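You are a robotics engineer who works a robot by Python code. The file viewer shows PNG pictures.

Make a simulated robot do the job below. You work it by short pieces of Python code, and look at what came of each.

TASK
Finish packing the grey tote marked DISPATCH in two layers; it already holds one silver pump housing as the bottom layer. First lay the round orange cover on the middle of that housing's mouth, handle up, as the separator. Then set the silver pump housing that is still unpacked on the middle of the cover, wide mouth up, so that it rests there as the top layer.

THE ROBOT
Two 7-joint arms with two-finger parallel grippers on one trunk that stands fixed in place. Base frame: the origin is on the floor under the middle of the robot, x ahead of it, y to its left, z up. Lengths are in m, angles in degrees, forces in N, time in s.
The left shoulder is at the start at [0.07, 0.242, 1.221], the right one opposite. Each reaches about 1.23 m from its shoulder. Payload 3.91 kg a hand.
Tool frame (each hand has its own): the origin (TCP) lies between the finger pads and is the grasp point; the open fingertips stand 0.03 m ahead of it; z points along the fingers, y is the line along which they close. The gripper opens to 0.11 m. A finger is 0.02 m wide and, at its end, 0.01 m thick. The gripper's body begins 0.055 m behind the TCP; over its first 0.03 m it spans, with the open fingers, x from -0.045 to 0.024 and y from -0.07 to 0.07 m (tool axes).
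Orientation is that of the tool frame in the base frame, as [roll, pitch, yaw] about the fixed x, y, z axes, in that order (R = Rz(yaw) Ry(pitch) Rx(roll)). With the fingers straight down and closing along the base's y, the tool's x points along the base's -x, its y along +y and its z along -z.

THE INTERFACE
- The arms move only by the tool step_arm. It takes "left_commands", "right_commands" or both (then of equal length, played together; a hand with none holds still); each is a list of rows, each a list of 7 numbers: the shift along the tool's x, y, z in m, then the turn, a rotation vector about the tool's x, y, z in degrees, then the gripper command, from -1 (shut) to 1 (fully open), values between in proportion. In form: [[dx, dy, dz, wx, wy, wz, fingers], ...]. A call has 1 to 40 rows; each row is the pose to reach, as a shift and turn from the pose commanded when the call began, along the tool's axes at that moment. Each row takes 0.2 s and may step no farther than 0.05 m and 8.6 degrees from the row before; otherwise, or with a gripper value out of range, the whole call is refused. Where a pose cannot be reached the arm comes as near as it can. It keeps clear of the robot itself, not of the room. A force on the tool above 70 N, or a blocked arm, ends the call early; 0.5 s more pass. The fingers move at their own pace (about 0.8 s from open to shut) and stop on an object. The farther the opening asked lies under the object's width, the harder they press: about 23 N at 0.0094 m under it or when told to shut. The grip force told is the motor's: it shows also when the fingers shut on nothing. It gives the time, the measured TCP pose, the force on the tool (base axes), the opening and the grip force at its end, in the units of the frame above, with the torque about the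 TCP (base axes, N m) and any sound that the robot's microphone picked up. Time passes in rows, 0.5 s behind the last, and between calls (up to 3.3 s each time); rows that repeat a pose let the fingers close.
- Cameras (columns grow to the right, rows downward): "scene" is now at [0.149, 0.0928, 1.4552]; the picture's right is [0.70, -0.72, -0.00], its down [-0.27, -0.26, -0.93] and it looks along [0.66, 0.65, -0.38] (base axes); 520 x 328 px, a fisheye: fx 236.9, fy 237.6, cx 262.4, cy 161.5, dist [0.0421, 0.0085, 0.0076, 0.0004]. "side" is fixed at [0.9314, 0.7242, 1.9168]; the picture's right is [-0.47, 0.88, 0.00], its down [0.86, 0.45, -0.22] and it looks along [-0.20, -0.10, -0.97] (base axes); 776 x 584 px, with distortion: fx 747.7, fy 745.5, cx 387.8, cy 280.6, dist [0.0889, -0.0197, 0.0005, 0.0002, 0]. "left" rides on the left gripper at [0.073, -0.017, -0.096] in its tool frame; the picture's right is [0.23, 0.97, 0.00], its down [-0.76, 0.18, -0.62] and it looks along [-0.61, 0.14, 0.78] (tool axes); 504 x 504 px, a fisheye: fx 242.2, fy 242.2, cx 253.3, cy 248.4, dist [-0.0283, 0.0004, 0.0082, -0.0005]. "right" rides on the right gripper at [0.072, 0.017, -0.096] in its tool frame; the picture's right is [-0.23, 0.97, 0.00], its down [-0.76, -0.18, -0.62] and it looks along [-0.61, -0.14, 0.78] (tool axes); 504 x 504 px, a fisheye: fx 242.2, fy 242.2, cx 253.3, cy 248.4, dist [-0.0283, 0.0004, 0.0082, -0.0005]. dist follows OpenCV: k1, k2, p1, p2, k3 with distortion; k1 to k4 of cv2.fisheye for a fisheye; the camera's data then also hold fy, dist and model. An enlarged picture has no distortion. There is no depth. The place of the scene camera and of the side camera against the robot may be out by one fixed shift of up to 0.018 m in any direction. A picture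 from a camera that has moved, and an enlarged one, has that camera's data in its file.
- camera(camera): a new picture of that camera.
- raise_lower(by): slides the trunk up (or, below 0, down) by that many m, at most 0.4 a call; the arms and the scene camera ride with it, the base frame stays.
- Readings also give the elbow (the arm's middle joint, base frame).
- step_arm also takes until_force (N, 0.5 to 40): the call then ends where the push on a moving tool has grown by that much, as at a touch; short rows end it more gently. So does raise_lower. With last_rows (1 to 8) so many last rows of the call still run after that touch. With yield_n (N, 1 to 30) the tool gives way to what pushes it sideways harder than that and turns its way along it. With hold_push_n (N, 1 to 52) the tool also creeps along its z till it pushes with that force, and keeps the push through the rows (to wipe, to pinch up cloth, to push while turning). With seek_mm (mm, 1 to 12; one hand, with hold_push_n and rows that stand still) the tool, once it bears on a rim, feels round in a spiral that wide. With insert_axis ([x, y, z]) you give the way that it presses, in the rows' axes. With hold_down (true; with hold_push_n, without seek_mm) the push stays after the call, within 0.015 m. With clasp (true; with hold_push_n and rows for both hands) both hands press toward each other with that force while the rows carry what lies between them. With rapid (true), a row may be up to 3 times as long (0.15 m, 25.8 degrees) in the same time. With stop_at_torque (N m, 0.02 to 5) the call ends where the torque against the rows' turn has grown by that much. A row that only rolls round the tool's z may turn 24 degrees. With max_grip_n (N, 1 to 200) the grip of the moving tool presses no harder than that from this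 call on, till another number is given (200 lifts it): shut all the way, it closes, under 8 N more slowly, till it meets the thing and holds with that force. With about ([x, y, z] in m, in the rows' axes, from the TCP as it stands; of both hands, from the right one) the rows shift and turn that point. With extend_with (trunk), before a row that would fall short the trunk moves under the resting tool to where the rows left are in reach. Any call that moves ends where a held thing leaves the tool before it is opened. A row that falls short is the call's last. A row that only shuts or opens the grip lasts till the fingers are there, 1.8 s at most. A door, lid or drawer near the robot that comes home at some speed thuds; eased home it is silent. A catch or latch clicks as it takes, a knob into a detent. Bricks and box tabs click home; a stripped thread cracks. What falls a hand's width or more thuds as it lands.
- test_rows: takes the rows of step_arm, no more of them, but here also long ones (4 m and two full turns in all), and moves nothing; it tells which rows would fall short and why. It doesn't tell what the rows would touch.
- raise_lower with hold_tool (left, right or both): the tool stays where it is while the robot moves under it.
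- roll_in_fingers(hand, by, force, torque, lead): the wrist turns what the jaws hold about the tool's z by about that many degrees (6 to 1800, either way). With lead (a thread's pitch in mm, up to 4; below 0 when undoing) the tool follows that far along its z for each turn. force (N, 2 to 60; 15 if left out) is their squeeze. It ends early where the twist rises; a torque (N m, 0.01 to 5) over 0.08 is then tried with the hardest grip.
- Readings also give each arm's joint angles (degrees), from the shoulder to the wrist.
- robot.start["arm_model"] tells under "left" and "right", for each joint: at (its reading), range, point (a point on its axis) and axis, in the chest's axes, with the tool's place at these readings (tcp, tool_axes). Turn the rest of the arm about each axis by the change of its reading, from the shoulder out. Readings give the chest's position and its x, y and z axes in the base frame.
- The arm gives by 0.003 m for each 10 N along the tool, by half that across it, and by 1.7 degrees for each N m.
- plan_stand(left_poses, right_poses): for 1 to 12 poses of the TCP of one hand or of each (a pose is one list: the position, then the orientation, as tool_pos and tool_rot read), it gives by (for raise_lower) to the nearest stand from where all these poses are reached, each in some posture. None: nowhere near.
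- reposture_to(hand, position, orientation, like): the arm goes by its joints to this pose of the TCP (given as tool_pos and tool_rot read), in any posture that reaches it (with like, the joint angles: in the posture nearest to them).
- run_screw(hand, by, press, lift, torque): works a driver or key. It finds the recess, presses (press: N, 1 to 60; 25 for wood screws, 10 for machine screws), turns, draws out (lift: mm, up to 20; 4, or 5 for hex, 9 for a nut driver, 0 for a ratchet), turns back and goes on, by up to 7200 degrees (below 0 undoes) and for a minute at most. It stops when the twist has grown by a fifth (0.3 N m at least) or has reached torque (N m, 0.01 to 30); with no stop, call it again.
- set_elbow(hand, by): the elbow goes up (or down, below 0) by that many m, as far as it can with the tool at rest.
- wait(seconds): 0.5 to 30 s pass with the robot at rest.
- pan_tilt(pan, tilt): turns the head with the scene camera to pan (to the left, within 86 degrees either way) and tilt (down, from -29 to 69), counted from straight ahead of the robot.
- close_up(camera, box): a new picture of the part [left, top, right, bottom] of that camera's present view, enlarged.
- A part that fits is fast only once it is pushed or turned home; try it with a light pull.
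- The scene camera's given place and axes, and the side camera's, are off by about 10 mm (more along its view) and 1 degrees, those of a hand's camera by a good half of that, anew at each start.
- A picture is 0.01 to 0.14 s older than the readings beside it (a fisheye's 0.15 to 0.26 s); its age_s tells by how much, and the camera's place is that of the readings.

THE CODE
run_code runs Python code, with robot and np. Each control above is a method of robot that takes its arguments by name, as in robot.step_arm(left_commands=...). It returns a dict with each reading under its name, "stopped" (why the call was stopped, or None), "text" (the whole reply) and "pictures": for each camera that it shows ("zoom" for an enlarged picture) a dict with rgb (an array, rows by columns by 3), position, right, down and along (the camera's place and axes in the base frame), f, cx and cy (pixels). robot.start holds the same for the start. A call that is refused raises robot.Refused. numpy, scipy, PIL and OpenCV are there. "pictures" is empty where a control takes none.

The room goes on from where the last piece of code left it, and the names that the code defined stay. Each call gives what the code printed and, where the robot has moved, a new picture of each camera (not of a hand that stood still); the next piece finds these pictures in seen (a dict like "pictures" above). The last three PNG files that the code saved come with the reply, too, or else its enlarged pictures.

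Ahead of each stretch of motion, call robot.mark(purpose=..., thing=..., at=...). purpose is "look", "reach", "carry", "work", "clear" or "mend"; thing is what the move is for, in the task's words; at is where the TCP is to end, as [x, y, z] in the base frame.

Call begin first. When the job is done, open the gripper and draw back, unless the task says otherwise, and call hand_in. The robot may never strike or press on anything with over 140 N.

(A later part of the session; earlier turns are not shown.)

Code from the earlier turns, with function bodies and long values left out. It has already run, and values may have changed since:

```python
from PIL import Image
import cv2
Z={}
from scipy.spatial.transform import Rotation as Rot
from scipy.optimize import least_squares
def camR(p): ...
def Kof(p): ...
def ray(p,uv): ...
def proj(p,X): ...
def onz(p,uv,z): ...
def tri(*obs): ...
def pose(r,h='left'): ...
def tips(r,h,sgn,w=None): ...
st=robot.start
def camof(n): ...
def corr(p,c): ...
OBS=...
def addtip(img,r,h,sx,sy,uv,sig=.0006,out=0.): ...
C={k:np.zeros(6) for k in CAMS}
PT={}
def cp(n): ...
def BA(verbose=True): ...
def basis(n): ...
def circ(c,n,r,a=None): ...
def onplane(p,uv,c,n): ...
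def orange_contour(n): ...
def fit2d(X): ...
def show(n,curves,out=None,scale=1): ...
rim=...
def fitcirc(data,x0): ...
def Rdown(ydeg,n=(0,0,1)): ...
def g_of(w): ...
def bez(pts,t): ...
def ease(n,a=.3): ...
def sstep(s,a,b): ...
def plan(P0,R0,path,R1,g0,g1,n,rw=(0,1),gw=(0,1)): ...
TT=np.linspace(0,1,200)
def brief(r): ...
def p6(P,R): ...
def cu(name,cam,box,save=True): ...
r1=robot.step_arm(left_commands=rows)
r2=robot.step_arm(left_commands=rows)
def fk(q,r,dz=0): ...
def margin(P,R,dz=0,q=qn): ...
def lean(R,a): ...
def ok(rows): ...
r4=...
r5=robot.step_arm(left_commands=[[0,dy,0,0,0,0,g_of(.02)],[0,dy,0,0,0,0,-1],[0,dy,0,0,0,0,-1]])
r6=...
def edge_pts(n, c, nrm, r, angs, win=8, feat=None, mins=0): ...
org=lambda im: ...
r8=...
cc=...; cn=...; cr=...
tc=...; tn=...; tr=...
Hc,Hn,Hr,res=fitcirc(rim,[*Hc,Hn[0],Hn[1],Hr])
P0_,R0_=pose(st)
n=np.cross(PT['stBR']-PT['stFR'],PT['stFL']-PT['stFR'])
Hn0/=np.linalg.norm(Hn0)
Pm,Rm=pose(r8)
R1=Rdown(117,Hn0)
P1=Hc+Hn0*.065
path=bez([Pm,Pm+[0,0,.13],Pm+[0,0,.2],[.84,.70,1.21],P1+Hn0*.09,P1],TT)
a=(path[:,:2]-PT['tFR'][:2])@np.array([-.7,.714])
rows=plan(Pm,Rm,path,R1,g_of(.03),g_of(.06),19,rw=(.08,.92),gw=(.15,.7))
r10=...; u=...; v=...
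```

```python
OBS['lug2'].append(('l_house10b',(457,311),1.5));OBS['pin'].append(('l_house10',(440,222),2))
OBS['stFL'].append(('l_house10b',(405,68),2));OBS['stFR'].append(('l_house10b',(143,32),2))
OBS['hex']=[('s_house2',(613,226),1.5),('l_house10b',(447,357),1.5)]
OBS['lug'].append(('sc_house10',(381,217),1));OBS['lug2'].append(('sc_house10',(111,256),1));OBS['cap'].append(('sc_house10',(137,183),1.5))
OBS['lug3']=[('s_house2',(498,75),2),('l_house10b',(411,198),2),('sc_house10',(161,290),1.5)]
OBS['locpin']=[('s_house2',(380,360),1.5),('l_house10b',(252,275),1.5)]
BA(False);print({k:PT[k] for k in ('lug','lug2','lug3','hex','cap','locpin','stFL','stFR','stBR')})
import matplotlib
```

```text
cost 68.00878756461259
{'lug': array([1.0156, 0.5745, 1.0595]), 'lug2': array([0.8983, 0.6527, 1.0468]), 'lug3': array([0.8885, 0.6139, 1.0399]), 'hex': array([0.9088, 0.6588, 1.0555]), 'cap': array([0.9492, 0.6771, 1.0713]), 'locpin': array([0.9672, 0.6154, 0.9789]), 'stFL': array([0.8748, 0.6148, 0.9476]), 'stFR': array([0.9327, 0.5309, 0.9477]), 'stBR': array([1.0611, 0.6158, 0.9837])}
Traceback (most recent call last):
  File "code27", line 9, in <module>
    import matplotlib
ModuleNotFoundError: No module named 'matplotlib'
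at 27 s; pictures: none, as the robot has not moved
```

```python
def unwrap(n,c,nrm,r0=.042,r1=.070,H=336,W=1080):
    u,v,_=basis(nrm);a=np.radians(np.linspace(0,360,W,endpoint=False));r=np.linspace(r1,r0,H,endpoint=False)
    X=np.array(c)+r[:,None,None]*(np.cos(a)[None,:,None]*u+np.sin(a)[None,:,None]*v)
    uv=proj(cp(n),X.reshape(-1,3)).reshape(H,W,2).astype(np.float32)
    im=cv2.remap(np.ascontiguousarray(Z[n]['rgb']),uv[...,0],uv[...,1],cv2.INTER_CUBIC)
    im=(255*(im/255.)**.7).astype(np.uint8)
    for rr in np.arange(np.ceil(r0*500)*2,r1*1000,2):
        y=int(round((r1-rr/1000)/(r1-r0)*H));cv2.putText(im,'%d'%rr,(2,y+4),0,.35,(0,255,255),1)
        for x in range(0,W,90): cv2.line(im,(x+0,y),(x+4,y),(0,255,255),1)
    for x in range(0,W,90): cv2.putText(im,'%d'%(x*360/W),(x,10),0,.35,(255,255,0),1)
    return im
T=fit2d(onz(cp('s_tote2'),edge_pts('s_tote2',tc,[0,0,1],.065,np.r_[np.arange(-125,-25,4),np.arange(-5,80,4),np.arange(118,130,3),np.arange(155,235,4)],6,None,4),.989))[0];print(T)
TC=np.array([T[0],T[1],.989])
Image.fromarray(np.vstack([unwrap(n,TC,[0,0,1]) for n in('s_tote2','s_tote8','s_tote10')])).save('unw.png')
rim['l_house10b']=[(58,290),(100,175),(190,113),(270,110),(370,150),(425,230),(439,305),(250,482),(160,458)]
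Hc,Hn,Hr,res=fitcirc(rim,[*Hc,Hn[0],Hn[1],Hr]);print(Hc,Hn,Hr,res.round(1))
Image.fromarray(np.vstack([unwrap(n,Hc,Hn) for n in('s_house2','l_house10b','sc_house8')])).save('unw2.png')
print((cp('s_tote2')['position']-TC),[(cp(n)['position']-Hc)@np.array(basis(Hn)).T for n in('s_house2','l_house10b','sc_house8')])
```

```text
[0.7034 0.8932 0.0648]
[0.9519 0.6052 1.0514] [-0.206  -0.1169  0.9716] 0.06502242540136967 [-0.1  0.1 -0.2  0.3  0.4  0.1  0.5  0.  -0.5  0.5  0.1  0.2  0.1 -0.4  0.  -0.8 -0.2  0.7 -0.1 -0.3 -0.9 -0.2  1.8  2.5 -0.  -0.2  2.   1.2 -0.5
 -0.8  0.3  0.3 -0.4 -0.6  0.8 -1.6 -0.7  0.3 -0.3  0.3 -0.4  0.1 -0.2 -1.9]
[ 0.2266 -0.1747  0.9043] [array([0.148 , 0.213 , 0.8093]), array([-0.0542, -0.0445,  0.1572]), array([-0.7205, -0.4721,  0.473 ])]
at 27 s; pictures: unw.png, unw2.png
```

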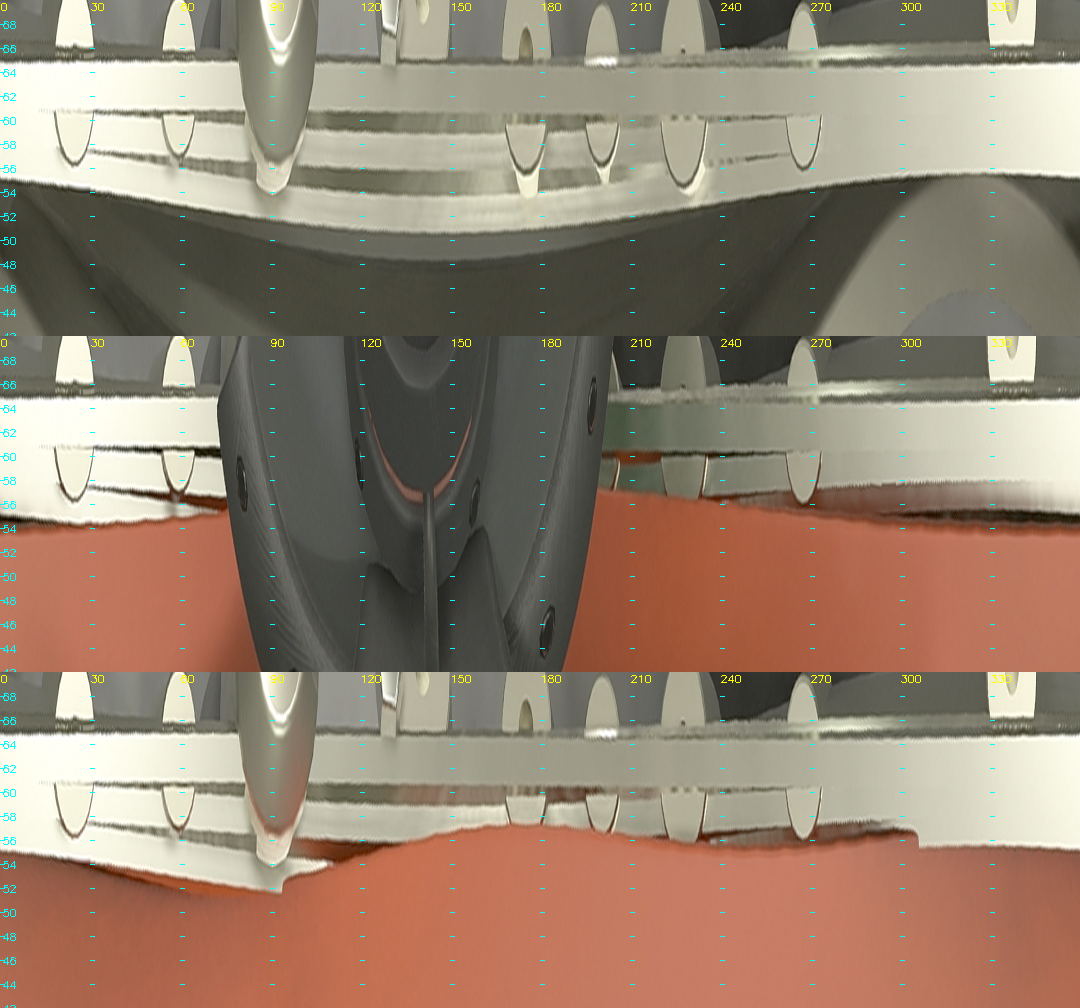

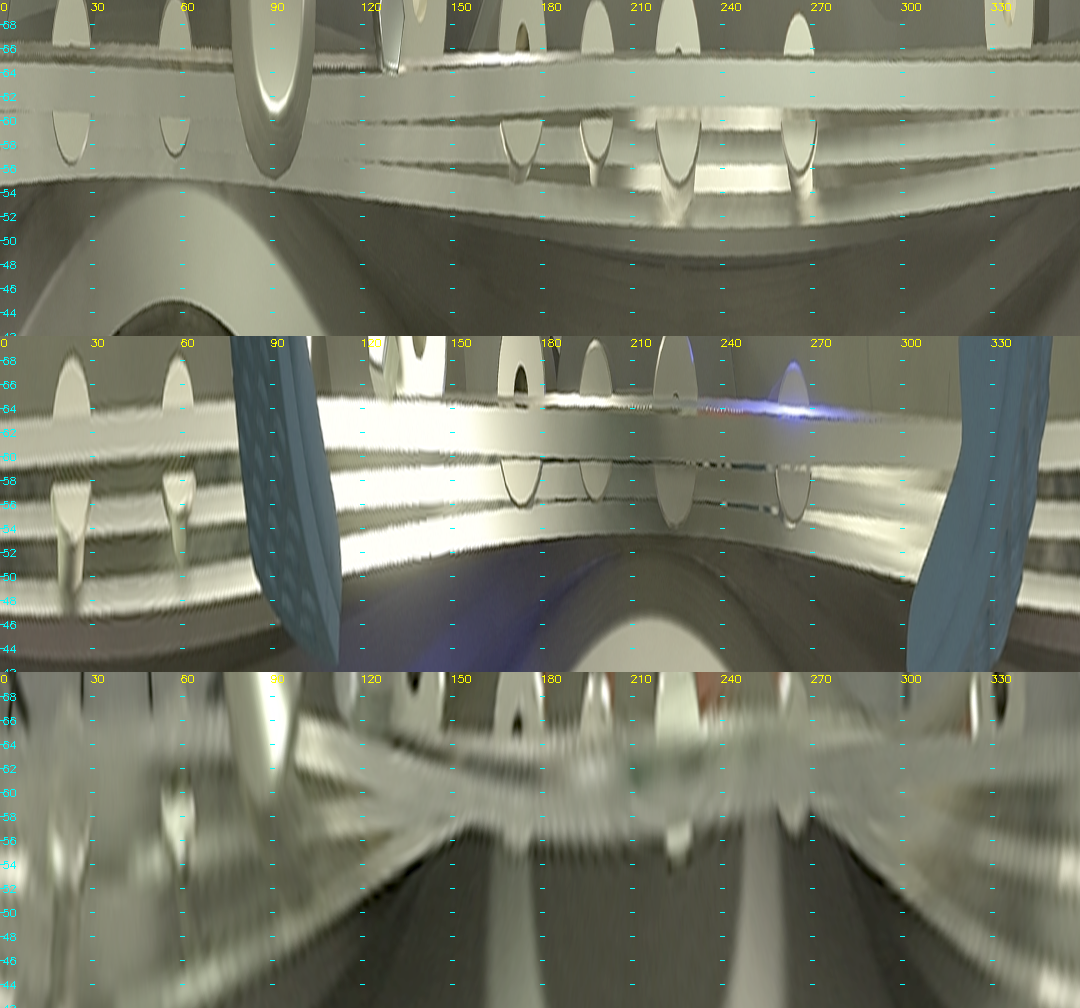

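```python
# axis of the packed housing from the rim face's inner edge
pts=edge_pts('s_tote2',TC,[0,0,1],.0606,np.r_[35:50:3,66:76:3,108:165:4,184:194:3,208:219:3,240:258:3],4,lambda im:-im.mean(2),1.5);print('inner rim',fit2d(onz(cp('s_tote2'),pts,.989)))
pts=edge_pts('s_tote2',TC-[0,0,.0078],[0,0,1],.0535,np.r_[0:300:4],6,lambda im:-im.mean(2),5)
for d in (.007,.008,.009):print('bore',d,fit2d(onz(cp('s_tote2'),pts,.989-d)))
def crop(n,box,s,out,gam=.7):
    im=Z[n]['rgb'][box[1]:box[3],box[0]:box[2]];im=(255*(im/255.)**gam).astype(np.uint8)
    im=cv2.resize(im,None,fx=s,fy=s,interpolation=cv2.INTER_CUBIC)
    if out: Image.fromarray(im).save(out+'.png')
    return im
n='s_tote10b'
E=np.array([(106,285),(109,235),(122,185),(145,134),(192,76),(247,35),(305,13),(360,5),(435,8),(500,27),(555,59),(600,102),(635,157),(657,215),(664,275),(659,325)],float)
notch=[(112,321),(638,387)]
hends=[(306,324),(510,257)]
def cpose(x):
    nn=np.array([x[3],x[4],1]);nn/=np.linalg.norm(nn);R=Rdown(x[5],nn);return x[:3],nn,R[:,0]
def f(x):
    c,nn,hx=cpose(x);r=list((np.linalg.norm(onplane(cp(n),E,c,nn)-c,axis=1)-.0555)*1000/.25)
    r+=list((onplane(cp(n),notch,c,nn)[:,2]-(.989-.008))*1000/.6)
    X=onplane(cp(n),hends,c+.0195*nn,nn)-(c+.0195*nn);hy=np.cross(nn,hx)
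    r+=list(X@hy*1000/.25)+[X.mean(0)@hx*1000/.3]
    return r
s=least_squares(f,[*TC[:2],.983,.11,.04,47],x_scale=[.001,.001,.001,.01,.01,1]);Cc,Cn,Chx=cpose(s.x)
print(Cc,(Cc-TC)*1000,Cn,np.degrees(np.arccos(Cn[2])),np.degrees(np.arctan2(Cn[1],Cn[0])),s.x[5],s.fun.round(1))
def handle(c,nn,hx):
    t=np.linspace(0,1,12)[:,None];a,b=c-.023*hx,c+.023*hx
    return np.r_[a+t*(b-a),a+t*(b-a)+.02*nn,a+t*.02*nn,b+t*.02*nn]
for k in('s_tote10b','l_tote10'): show(k,[circ(Cc,Cn,.0555),handle(Cc,Cn,Chx),circ(TC,[0,0,1],.065),circ(TC-[0,0,.008],[0,0,1],.0535)],scale=1.5)
Image.fromarray(np.vstack([crop('sc_cover4',(100,230,400,390),3,None),crop('sc_cover2',(100,230,400,390),3,None)])).save('cv.png')
```

```text
inner rim (array([0.7035, 0.8933, 0.0607]), np.float64(4.265151128779286e-05))
bore 0.007 (array([0.7037, 0.8932, 0.0535]), np.float64(4.139480175875527e-05))
bore 0.008 (array([0.7035, 0.8934, 0.0536]), np.float64(4.144022383782223e-05))
bore 0.009 (array([0.7032, 0.8936, 0.0537]), np.float64(4.148564592353955e-05))
[0.7022 0.8928 0.9845] [-1.1982 -0.3147 -4.477 ] [0.2199 0.0837 0.9719] 13.609756609022405 20.826371786624456 45.74854129497551 [-1.4 -0.9 -0.7  0.7  1.2  2.1  0.5 -1.4 -1.  -0.2  0.3  0.2 -0.3  0.5  0.2 -0.6 -0.  -0.1 -0.4 -0.4 -0.8]
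at 27 s; pictures: s_tote10b_ov.png, l_tote10_ov.png, cv.png
```

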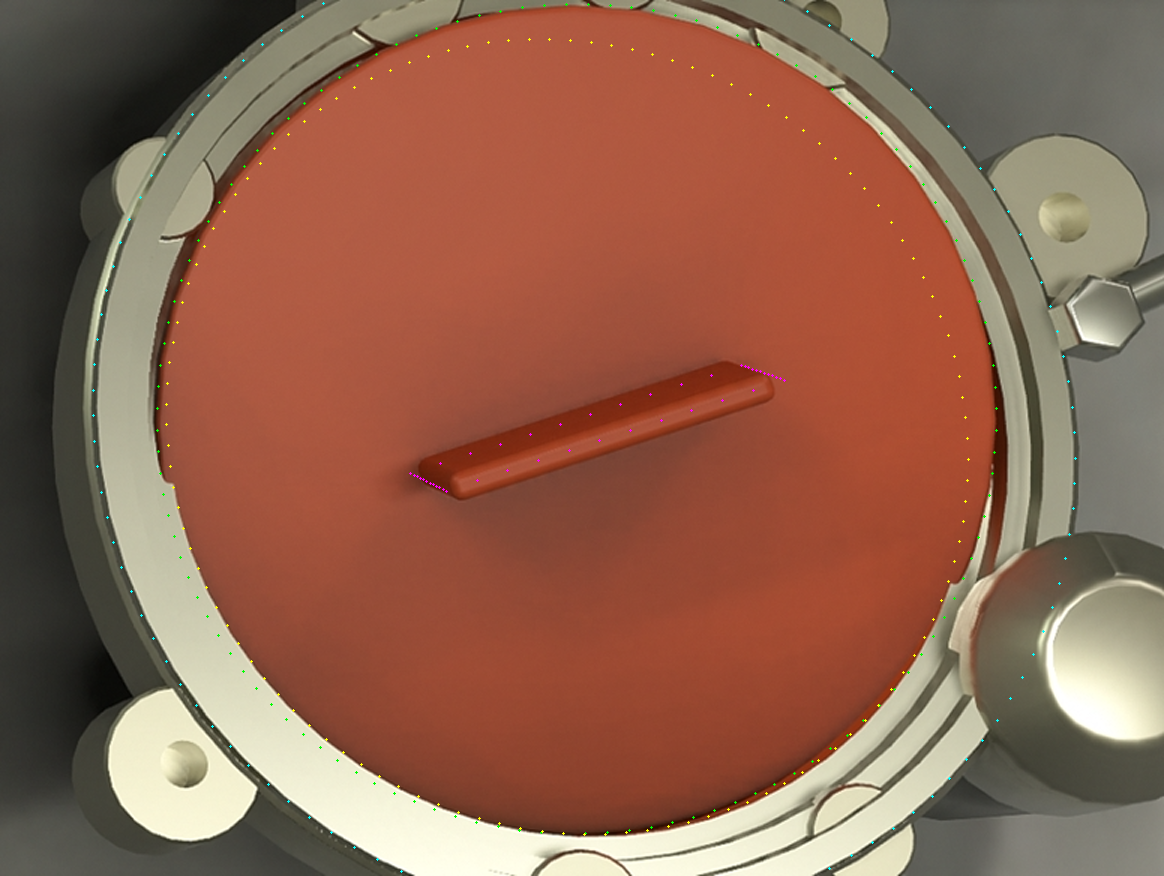

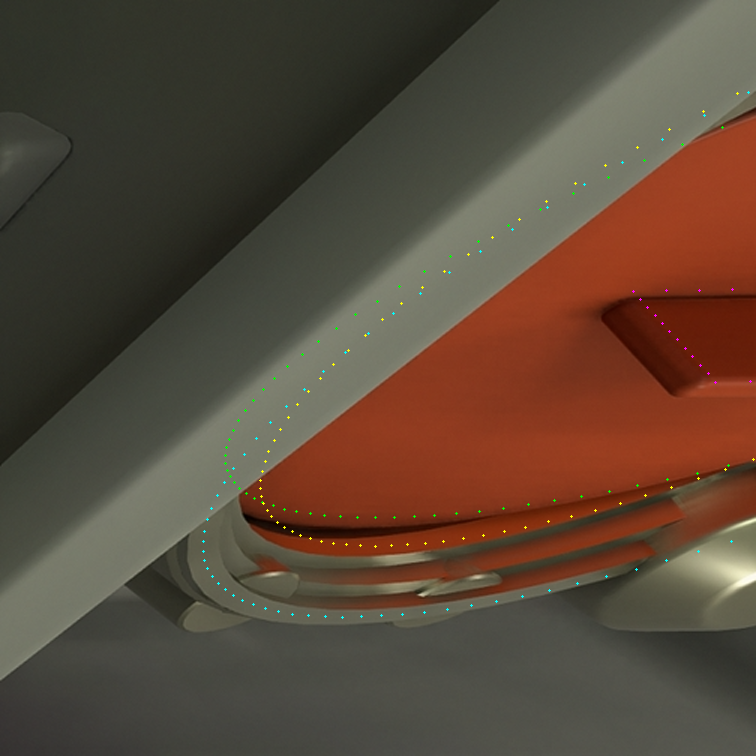

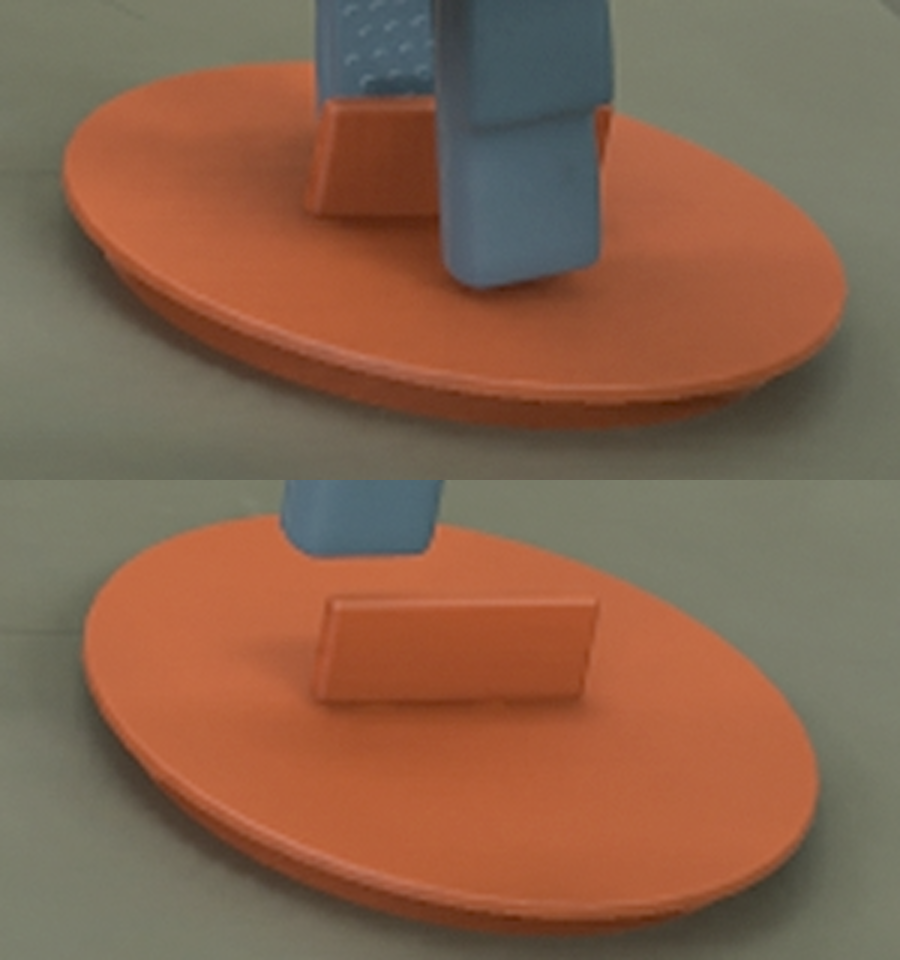

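```python
TC=np.array([.7035,.8933,.989])
for r,n in [(st,'l_0'),(r1,'l_cover1'),(r2,'l_cover2'),(r4,'l_cover4'),(r5,'l_cover5'),(r6,'l_cover6'),(r6,'l_cover6b'),(r8,'l_cover8'),(r8,'l_tote8'),(r10,'l_house10'),(r10,'l_house10b')]:
    P,R=pose(r);print(n,((Z[n]['position']-P)@R*1000).round(1),Rot.from_matrix(R.T@camR(Z[n])).as_euler('xyz',degrees=True).round(2))
E8=np.array([(114,270),(119,215),(135,165),(175,112),(225,82),(290,62),(345,60),(122,335),(150,398),(195,452),(255,488),(330,503),(400,497),(455,476),(505,439)],float)
for z in (.989,.991,.993): x,sd=fit2d(onz(cp('s_tote8'),E8,z));print(z,(x[:2]-TC[:2])*1000,x[2],sd)
# cover in the hand, on the table / hovering / at touch
Image.fromarray(np.hstack([Z['l_cover6']['rgb'],Z['l_cover8']['rgb'],(Z['l_cover6']['rgb']//2+Z['l_cover8']['rgb']//2)])).save('cmp.png')
c0=np.array([.9922,.381,.909])
for k in ('sc_cover4',):
    show(k,[circ(c0,[0,0,1],.0555),circ(c0-[0,0,.003],[0,0,1],.0555,np.arange(120,290,3)),circ(c0-[0,0,.0095],[0,0,1],.052,np.arange(120,290,3))],scale=2.5)
```

```text
l_0 [ 73.5 -18.2 -94.9] [-38.63   0.12  76.8 ]
l_cover1 [ 74.5 -16.6 -97.6] [-38.53  -0.1   76.89]
l_cover2 [ 71.8 -17.8 -96.1] [-38.43  -0.1   76.84]
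l_cover4 [ 72.1 -16.4 -94.9] [-38.35  -0.08  76.75]
l_cover5 [ 72.  -18.1 -95.1] [-38.46   0.01  76.78]
l_cover6 [ 73.1 -16.7 -95.5] [-38.46  -0.06  76.87]
l_cover6b [ 73.1 -16.7 -95.5] [-38.46  -0.06  76.87]
l_cover8 [ 73.4 -17.8 -95.3] [-38.46  -0.06  76.87]
l_tote8 [ 73.4 -17.8 -95.3] [-38.46  -0.06  76.87]
l_house10 [ 73.5 -17.  -95.3] [-38.52  -0.23  76.77]
l_house10b [ 73.5 -17.  -95.3] [-38.52  -0.23  76.77]
0.989 [-1.4775 -0.3096] 0.05571955179403203 0.0004937608904451513
0.991 [-0.9732 -0.6956] 0.05559641276167904 0.0004926662909176467
0.993 [-0.4689 -1.0816] 0.055473274107655075 0.000491571787095569
at 27 s; pictures: cmp.png, sc_cover4_ov.png
```

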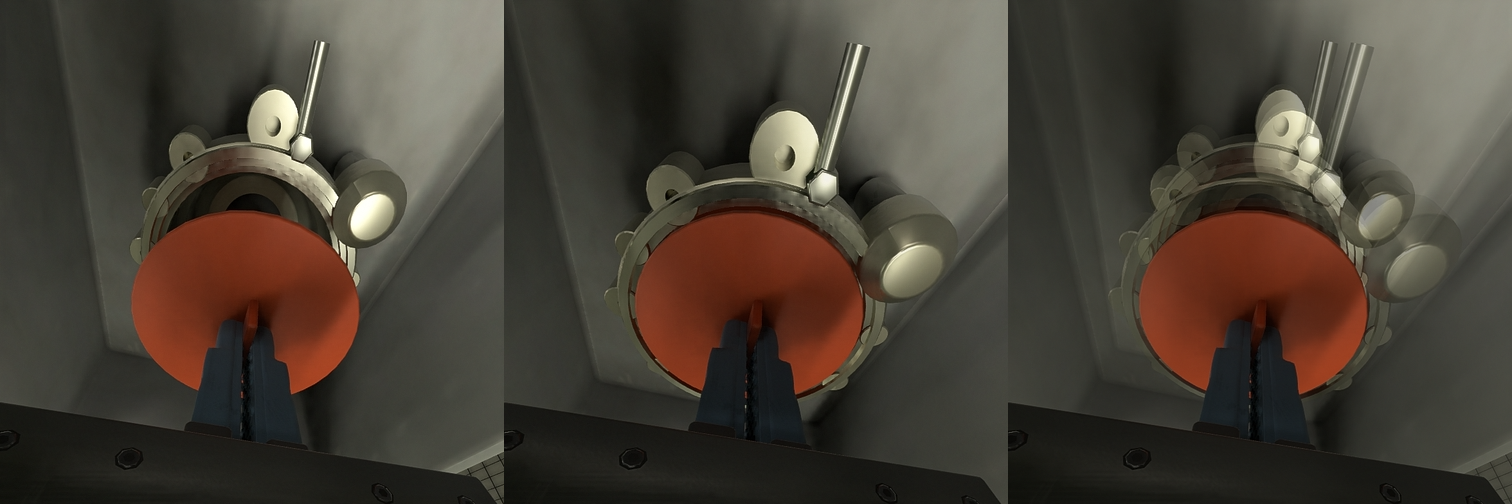

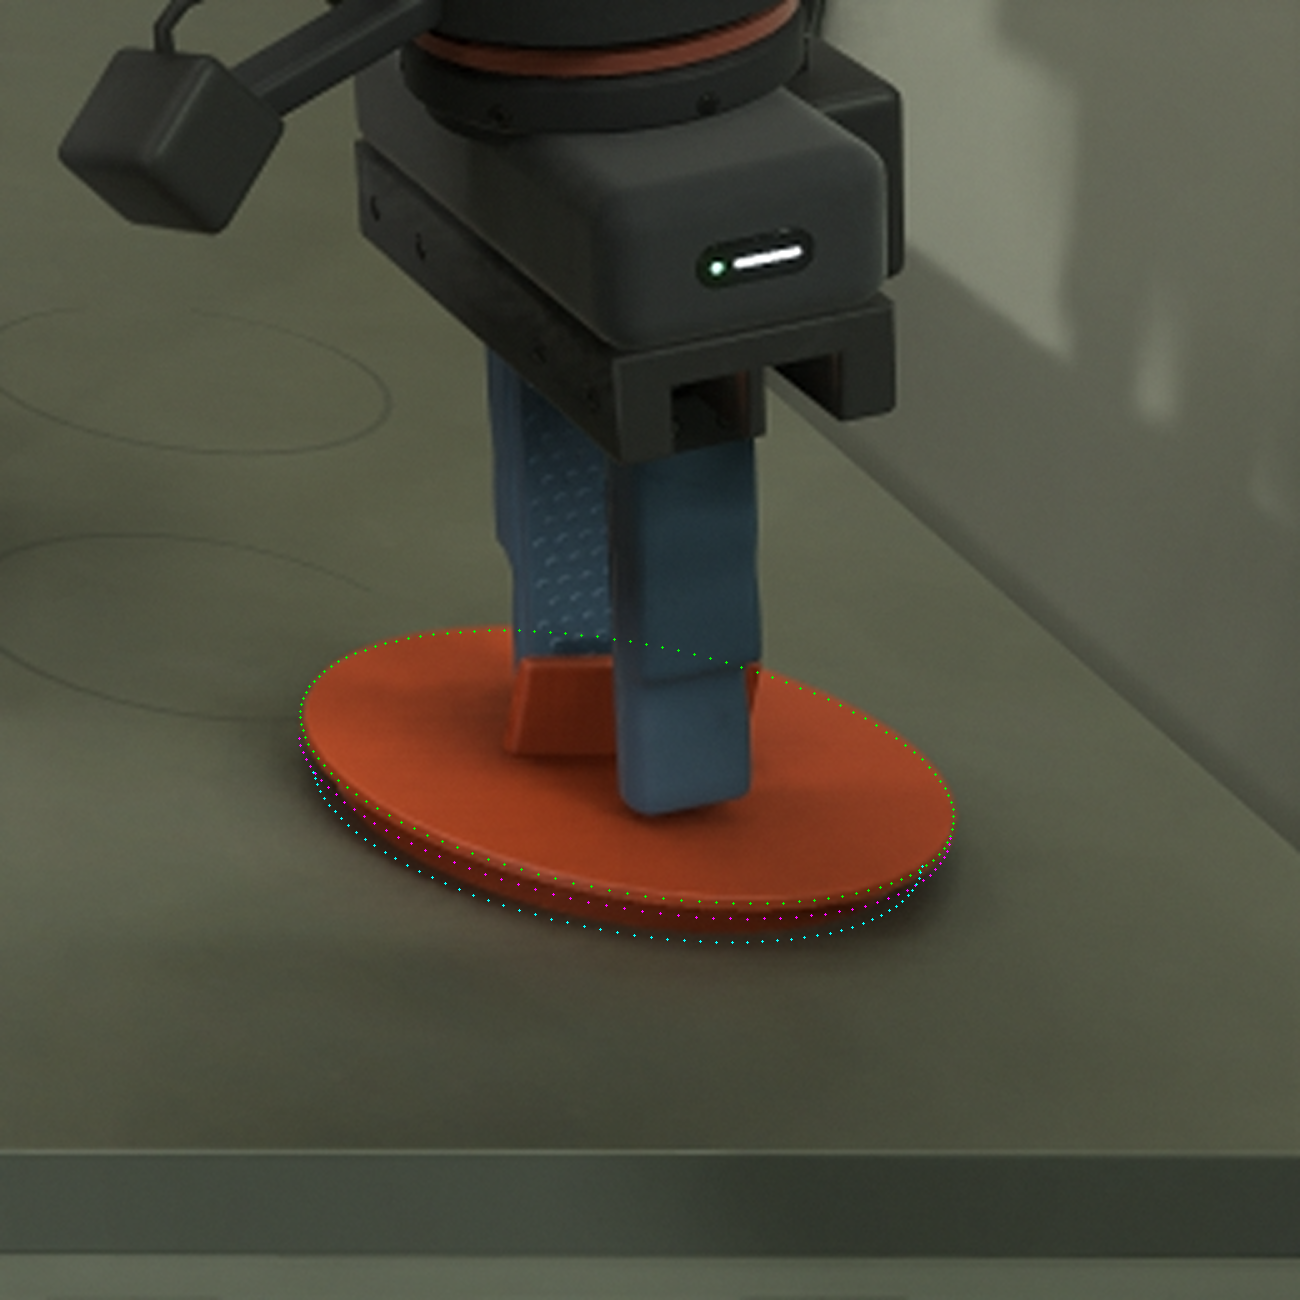

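```python
CAMOFF=np.array([.073,-.0173,-.0956])
def best(r):
    P,R=pose(r);p=robot.camera(camera='left')['pictures']['left'];Pc=p['position']-R@CAMOFF
    return (P+Pc)/2,R
Pm,Rm=best(r10)
R1=lean(Rdown(46,Cn),-12);P1=Cc+.006*Cn-.03*R1[:,2]
path=bez([Pm,Pm+[-.02,.01,.07],[.82,.73,1.21],P1+Cn*.2,P1+Cn*.11,P1],TT)
a=(path[:,:2]-PT['tFR'][:2])@np.array([-.7,.714]);clr=path[np.abs(a)<.06,2].min()-.04;print('tips over rim',clr,'top',path[:,2].max())
rows=plan(Pm,Rm,path,R1,g_of(.06),g_of(.03),20,rw=(.0,.88),gw=(.1,.7))
if ok(rows) and clr>1.105:
    robot.mark(purpose='mend',thing='round orange cover',at=P1.tolist())
    r11=robot.step_arm(left_commands=rows);brief(r11);print(p6(P1,R1),best(r11)[0])
    cu('s_tote11','side',[540,286,700,406]);cu('l_cover11','left',[120,50,390,320]);cu('l_cover11b','left',[140,75,370,305])
```

```text
tips over rim 1.1416660675712529 top 1.188067268384056
max step 0.0328 7.77
every row is in reach
stopped None
clock 31.3
left_tool_pos [0.7051, 0.9004, 1.018]
left_tool_rot [-167.7, 6.3, 138.9]
left_wrist_force [-0.5, 0.2, 0.6]
left_ft_torque [0.01, -0.02, -0.02]
left_width 0.0308
left_finger_force 0.0
left_joint angles [-46.3, 110.8, 38.2, 56.8, 118.6, -96.5, -60.4]
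left_elbow [0.2433, 0.7393, 1.2052]
right_tool_pos [0.7306, 0.1307, 1.0416]
left joints allow a turn about the tool's z of [110.0, -250.0]
[0.7054771503591633, 0.9001039941692288, 1.0195139889226692, -167.70493273897753, 5.846940212522226, 138.55097315443234] [0.7049 0.9004 1.018 ]
at 31 s; pictures: scene, left, side, s_tote11.png, l_cover11.png, l_cover11b.png
```

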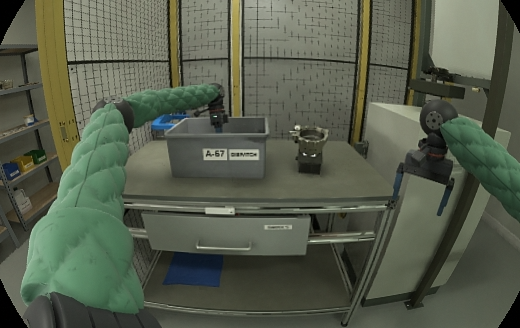

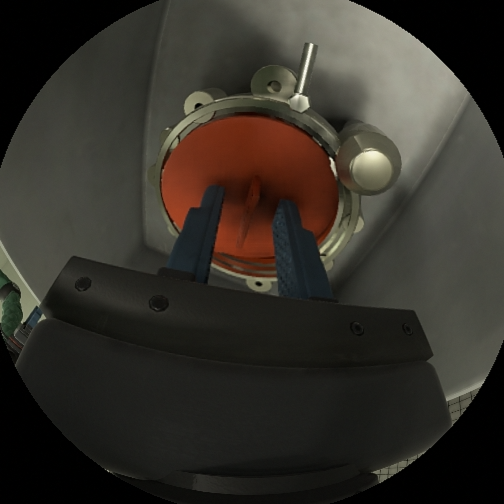

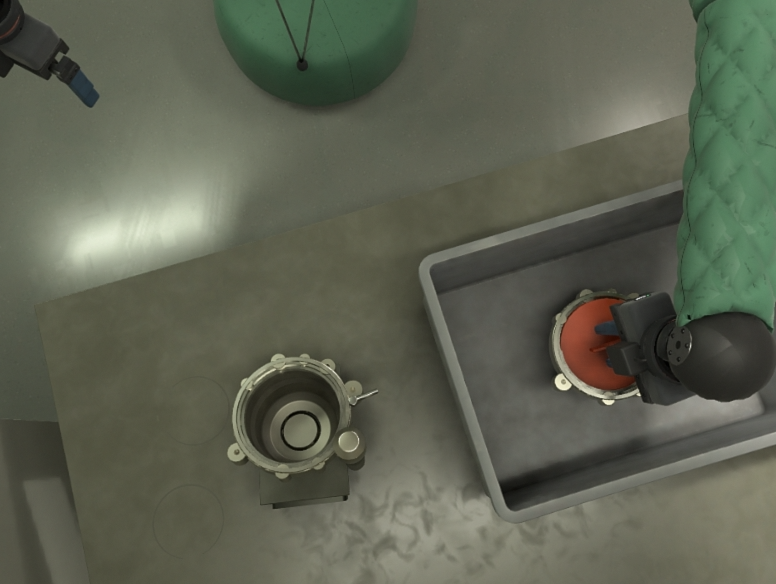

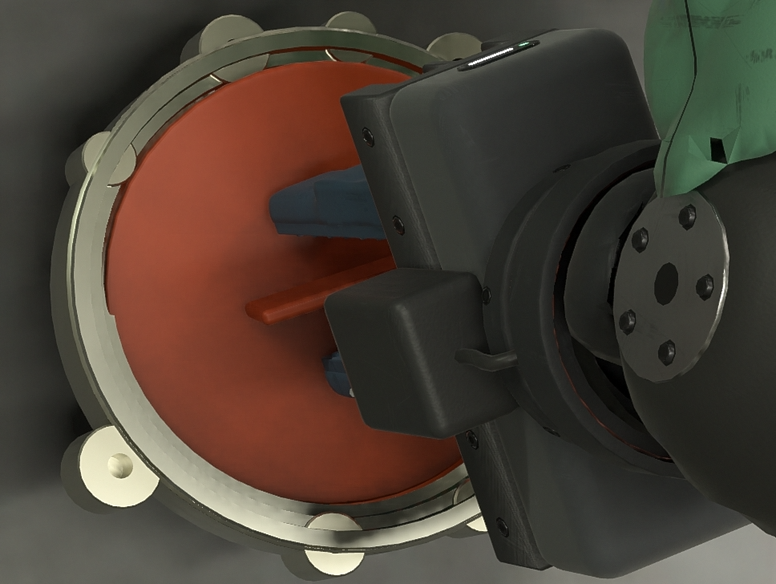

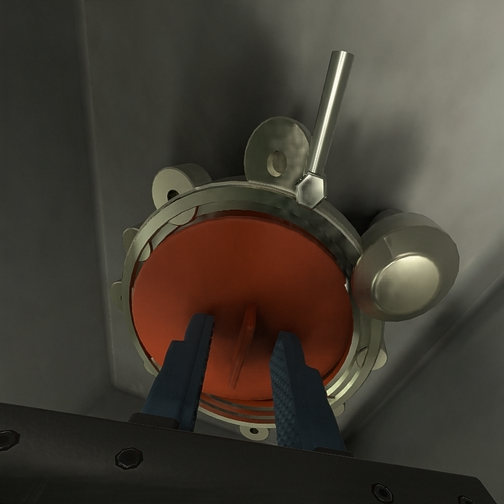

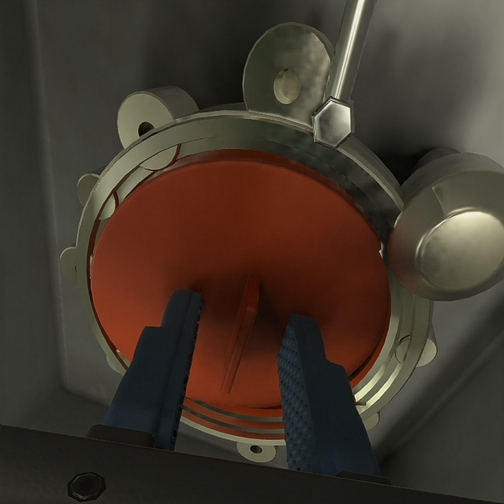

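```python
cu('l_e11a','left',[140,85,250,195],False);cu('l_e11b','left',[140,165,250,275],False);cu('l_e11c','left',[275,150,395,270],False);cu('l_e11d','left',[205,170,335,300],False)
Image.fromarray(np.vstack([np.hstack([crop(k,(0,0,504,504),1.3,None,.6) for k in ks]) for ks in (('l_e11a','l_e11c'),('l_e11b','l_e11d'))])).save('e11.png')
show('l_cover11b',[circ(Cc,Cn,.0555),handle(Cc,Cn,Chx),circ(TC,[0,0,1],.065),circ(TC-[0,0,.008],[0,0,1],.0535)],scale=2.2)
```

```text
at 31 s; pictures: e11.png, l_cover11b_ov.png
```

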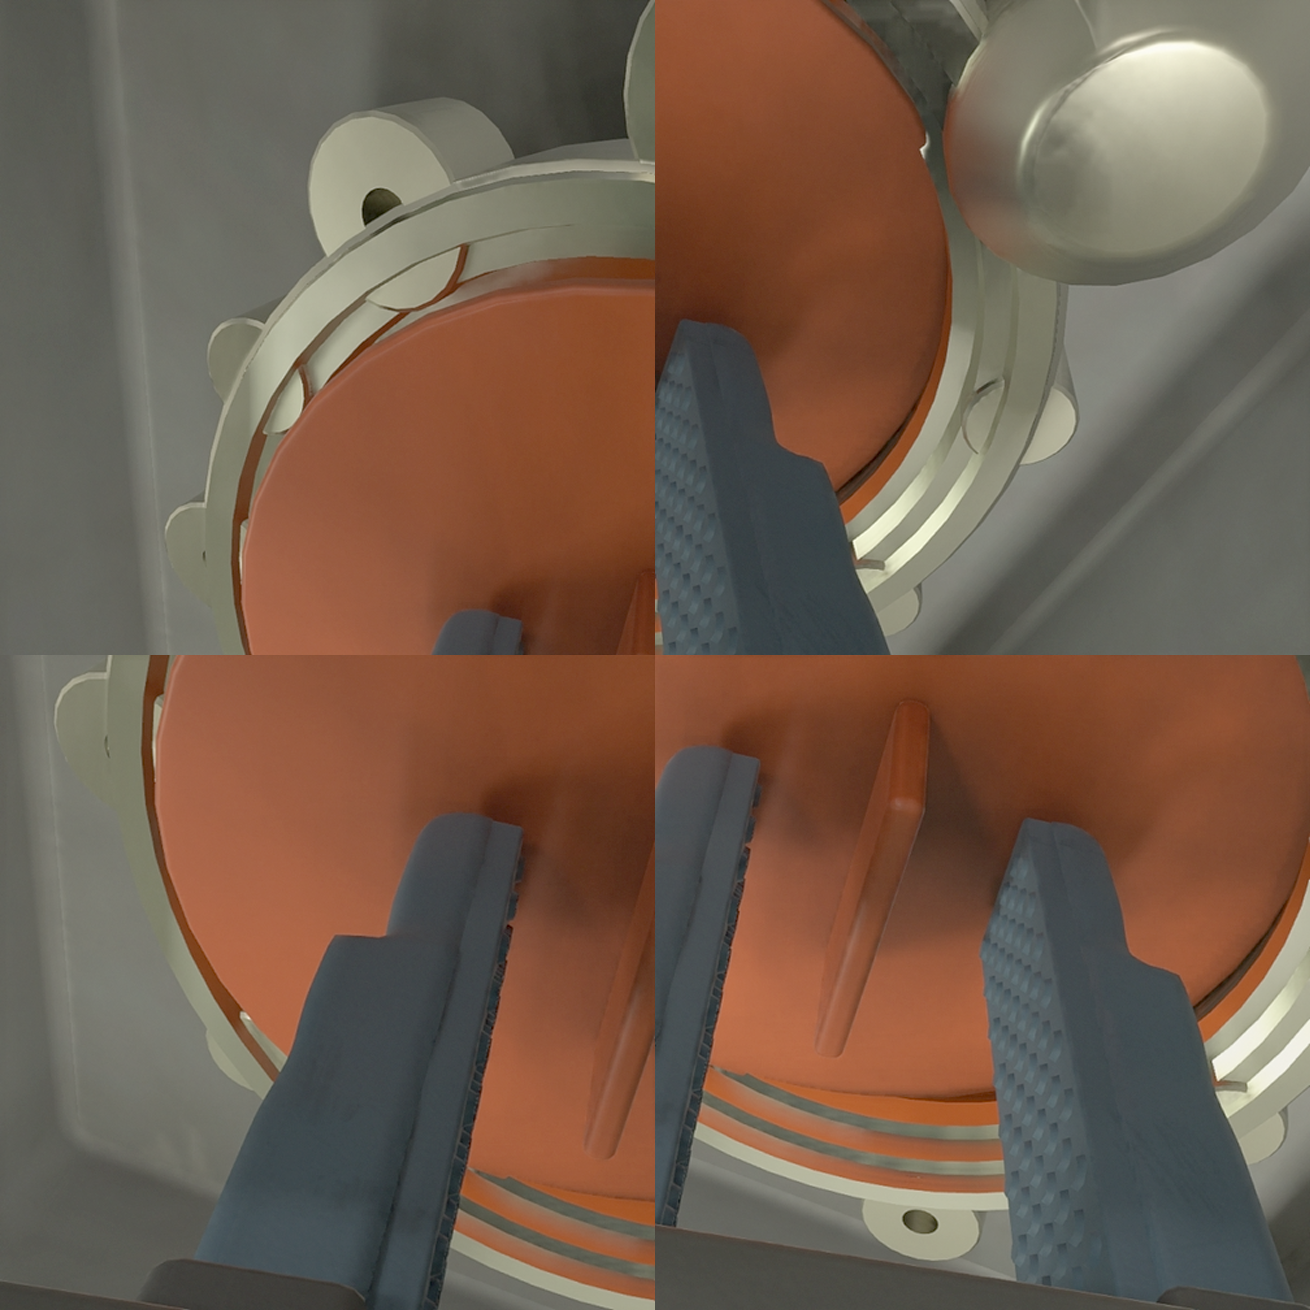

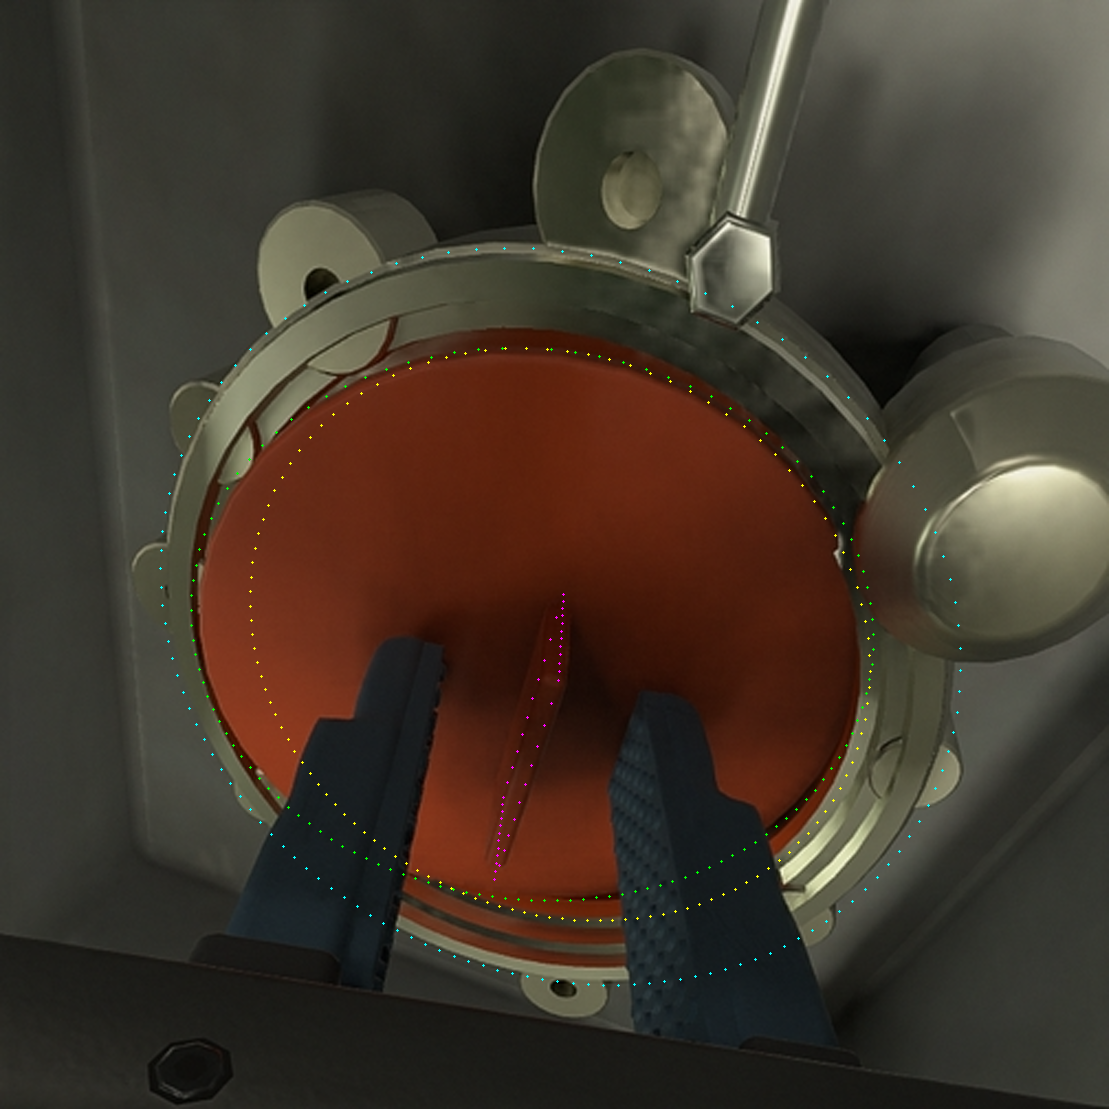

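```python
Pm,Rm=best(r11)
ct=Rm.T@(Cc-Pm)
Rl=Rot.align_vectors([[0,0,1]],[Cn])[0].as_matrix();R1=Rl@Rm;print(p6(Pm,R1))
P1=TC+[0,0,.004]-R1@ct
rows=[[0,0,0,0,0,0,-1]]+plan(Pm,Rm,bez([Pm,P1],TT),R1,-1,-1,7)
if ok(rows):
    robot.mark(purpose='mend',thing='round orange cover',at=P1.tolist())
    r12=robot.step_arm(left_commands=rows);brief(r12);print(p6(P1,R1),best(r12)[0])
    cu('s_tote12','side',[540,286,700,406]);cu('l_cover12','left',[120,50,390,320],False);cu('l_cover12b','left',[140,75,370,305])
    Image.fromarray(np.hstack([Z['l_cover8']['rgb'],Z['l_cover12']['rgb'],(Z['l_cover12']['rgb']//2+Z['l_cover8']['rgb']//2)])).save('cmp.png')
```

```text
[0.7048650866946158, 0.9004440720339582, 1.0180029794399457, -179.97926298940203, 12.516541328778183, 136.88225037633472]
max step 0.002 2.46
every row is in reach
stopped None
clock 33.6
left_tool_pos [0.6983, 0.8988, 1.0267]
left_tool_rot [180.0, 12.5, 136.6]
left_wrist_force [-0.2, -0.4, -0.2]
left_ft_torque [0.03, 0.02, 0.0]
left_width 0.0031
left_finger_force 23.6
left_joint angles [-38.3, 103.5, 39.2, 67.0, 110.0, -87.0, -57.6]
left_elbow [0.1841, 0.7647, 1.1805]
right_tool_pos [0.7306, 0.1306, 1.0416]
left joints allow a turn about the tool's z of [110.0, -250.0]
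[0.698697662993413, 0.8980539186176307, 1.0267696843073817, -179.97926298940203, 12.516541328778183, 136.88225037633472] [0.6988 0.8994 1.0265]
at 34 s; pictures: scene, left, side, s_tote12.png, l_cover12b.png, cmp.png
```

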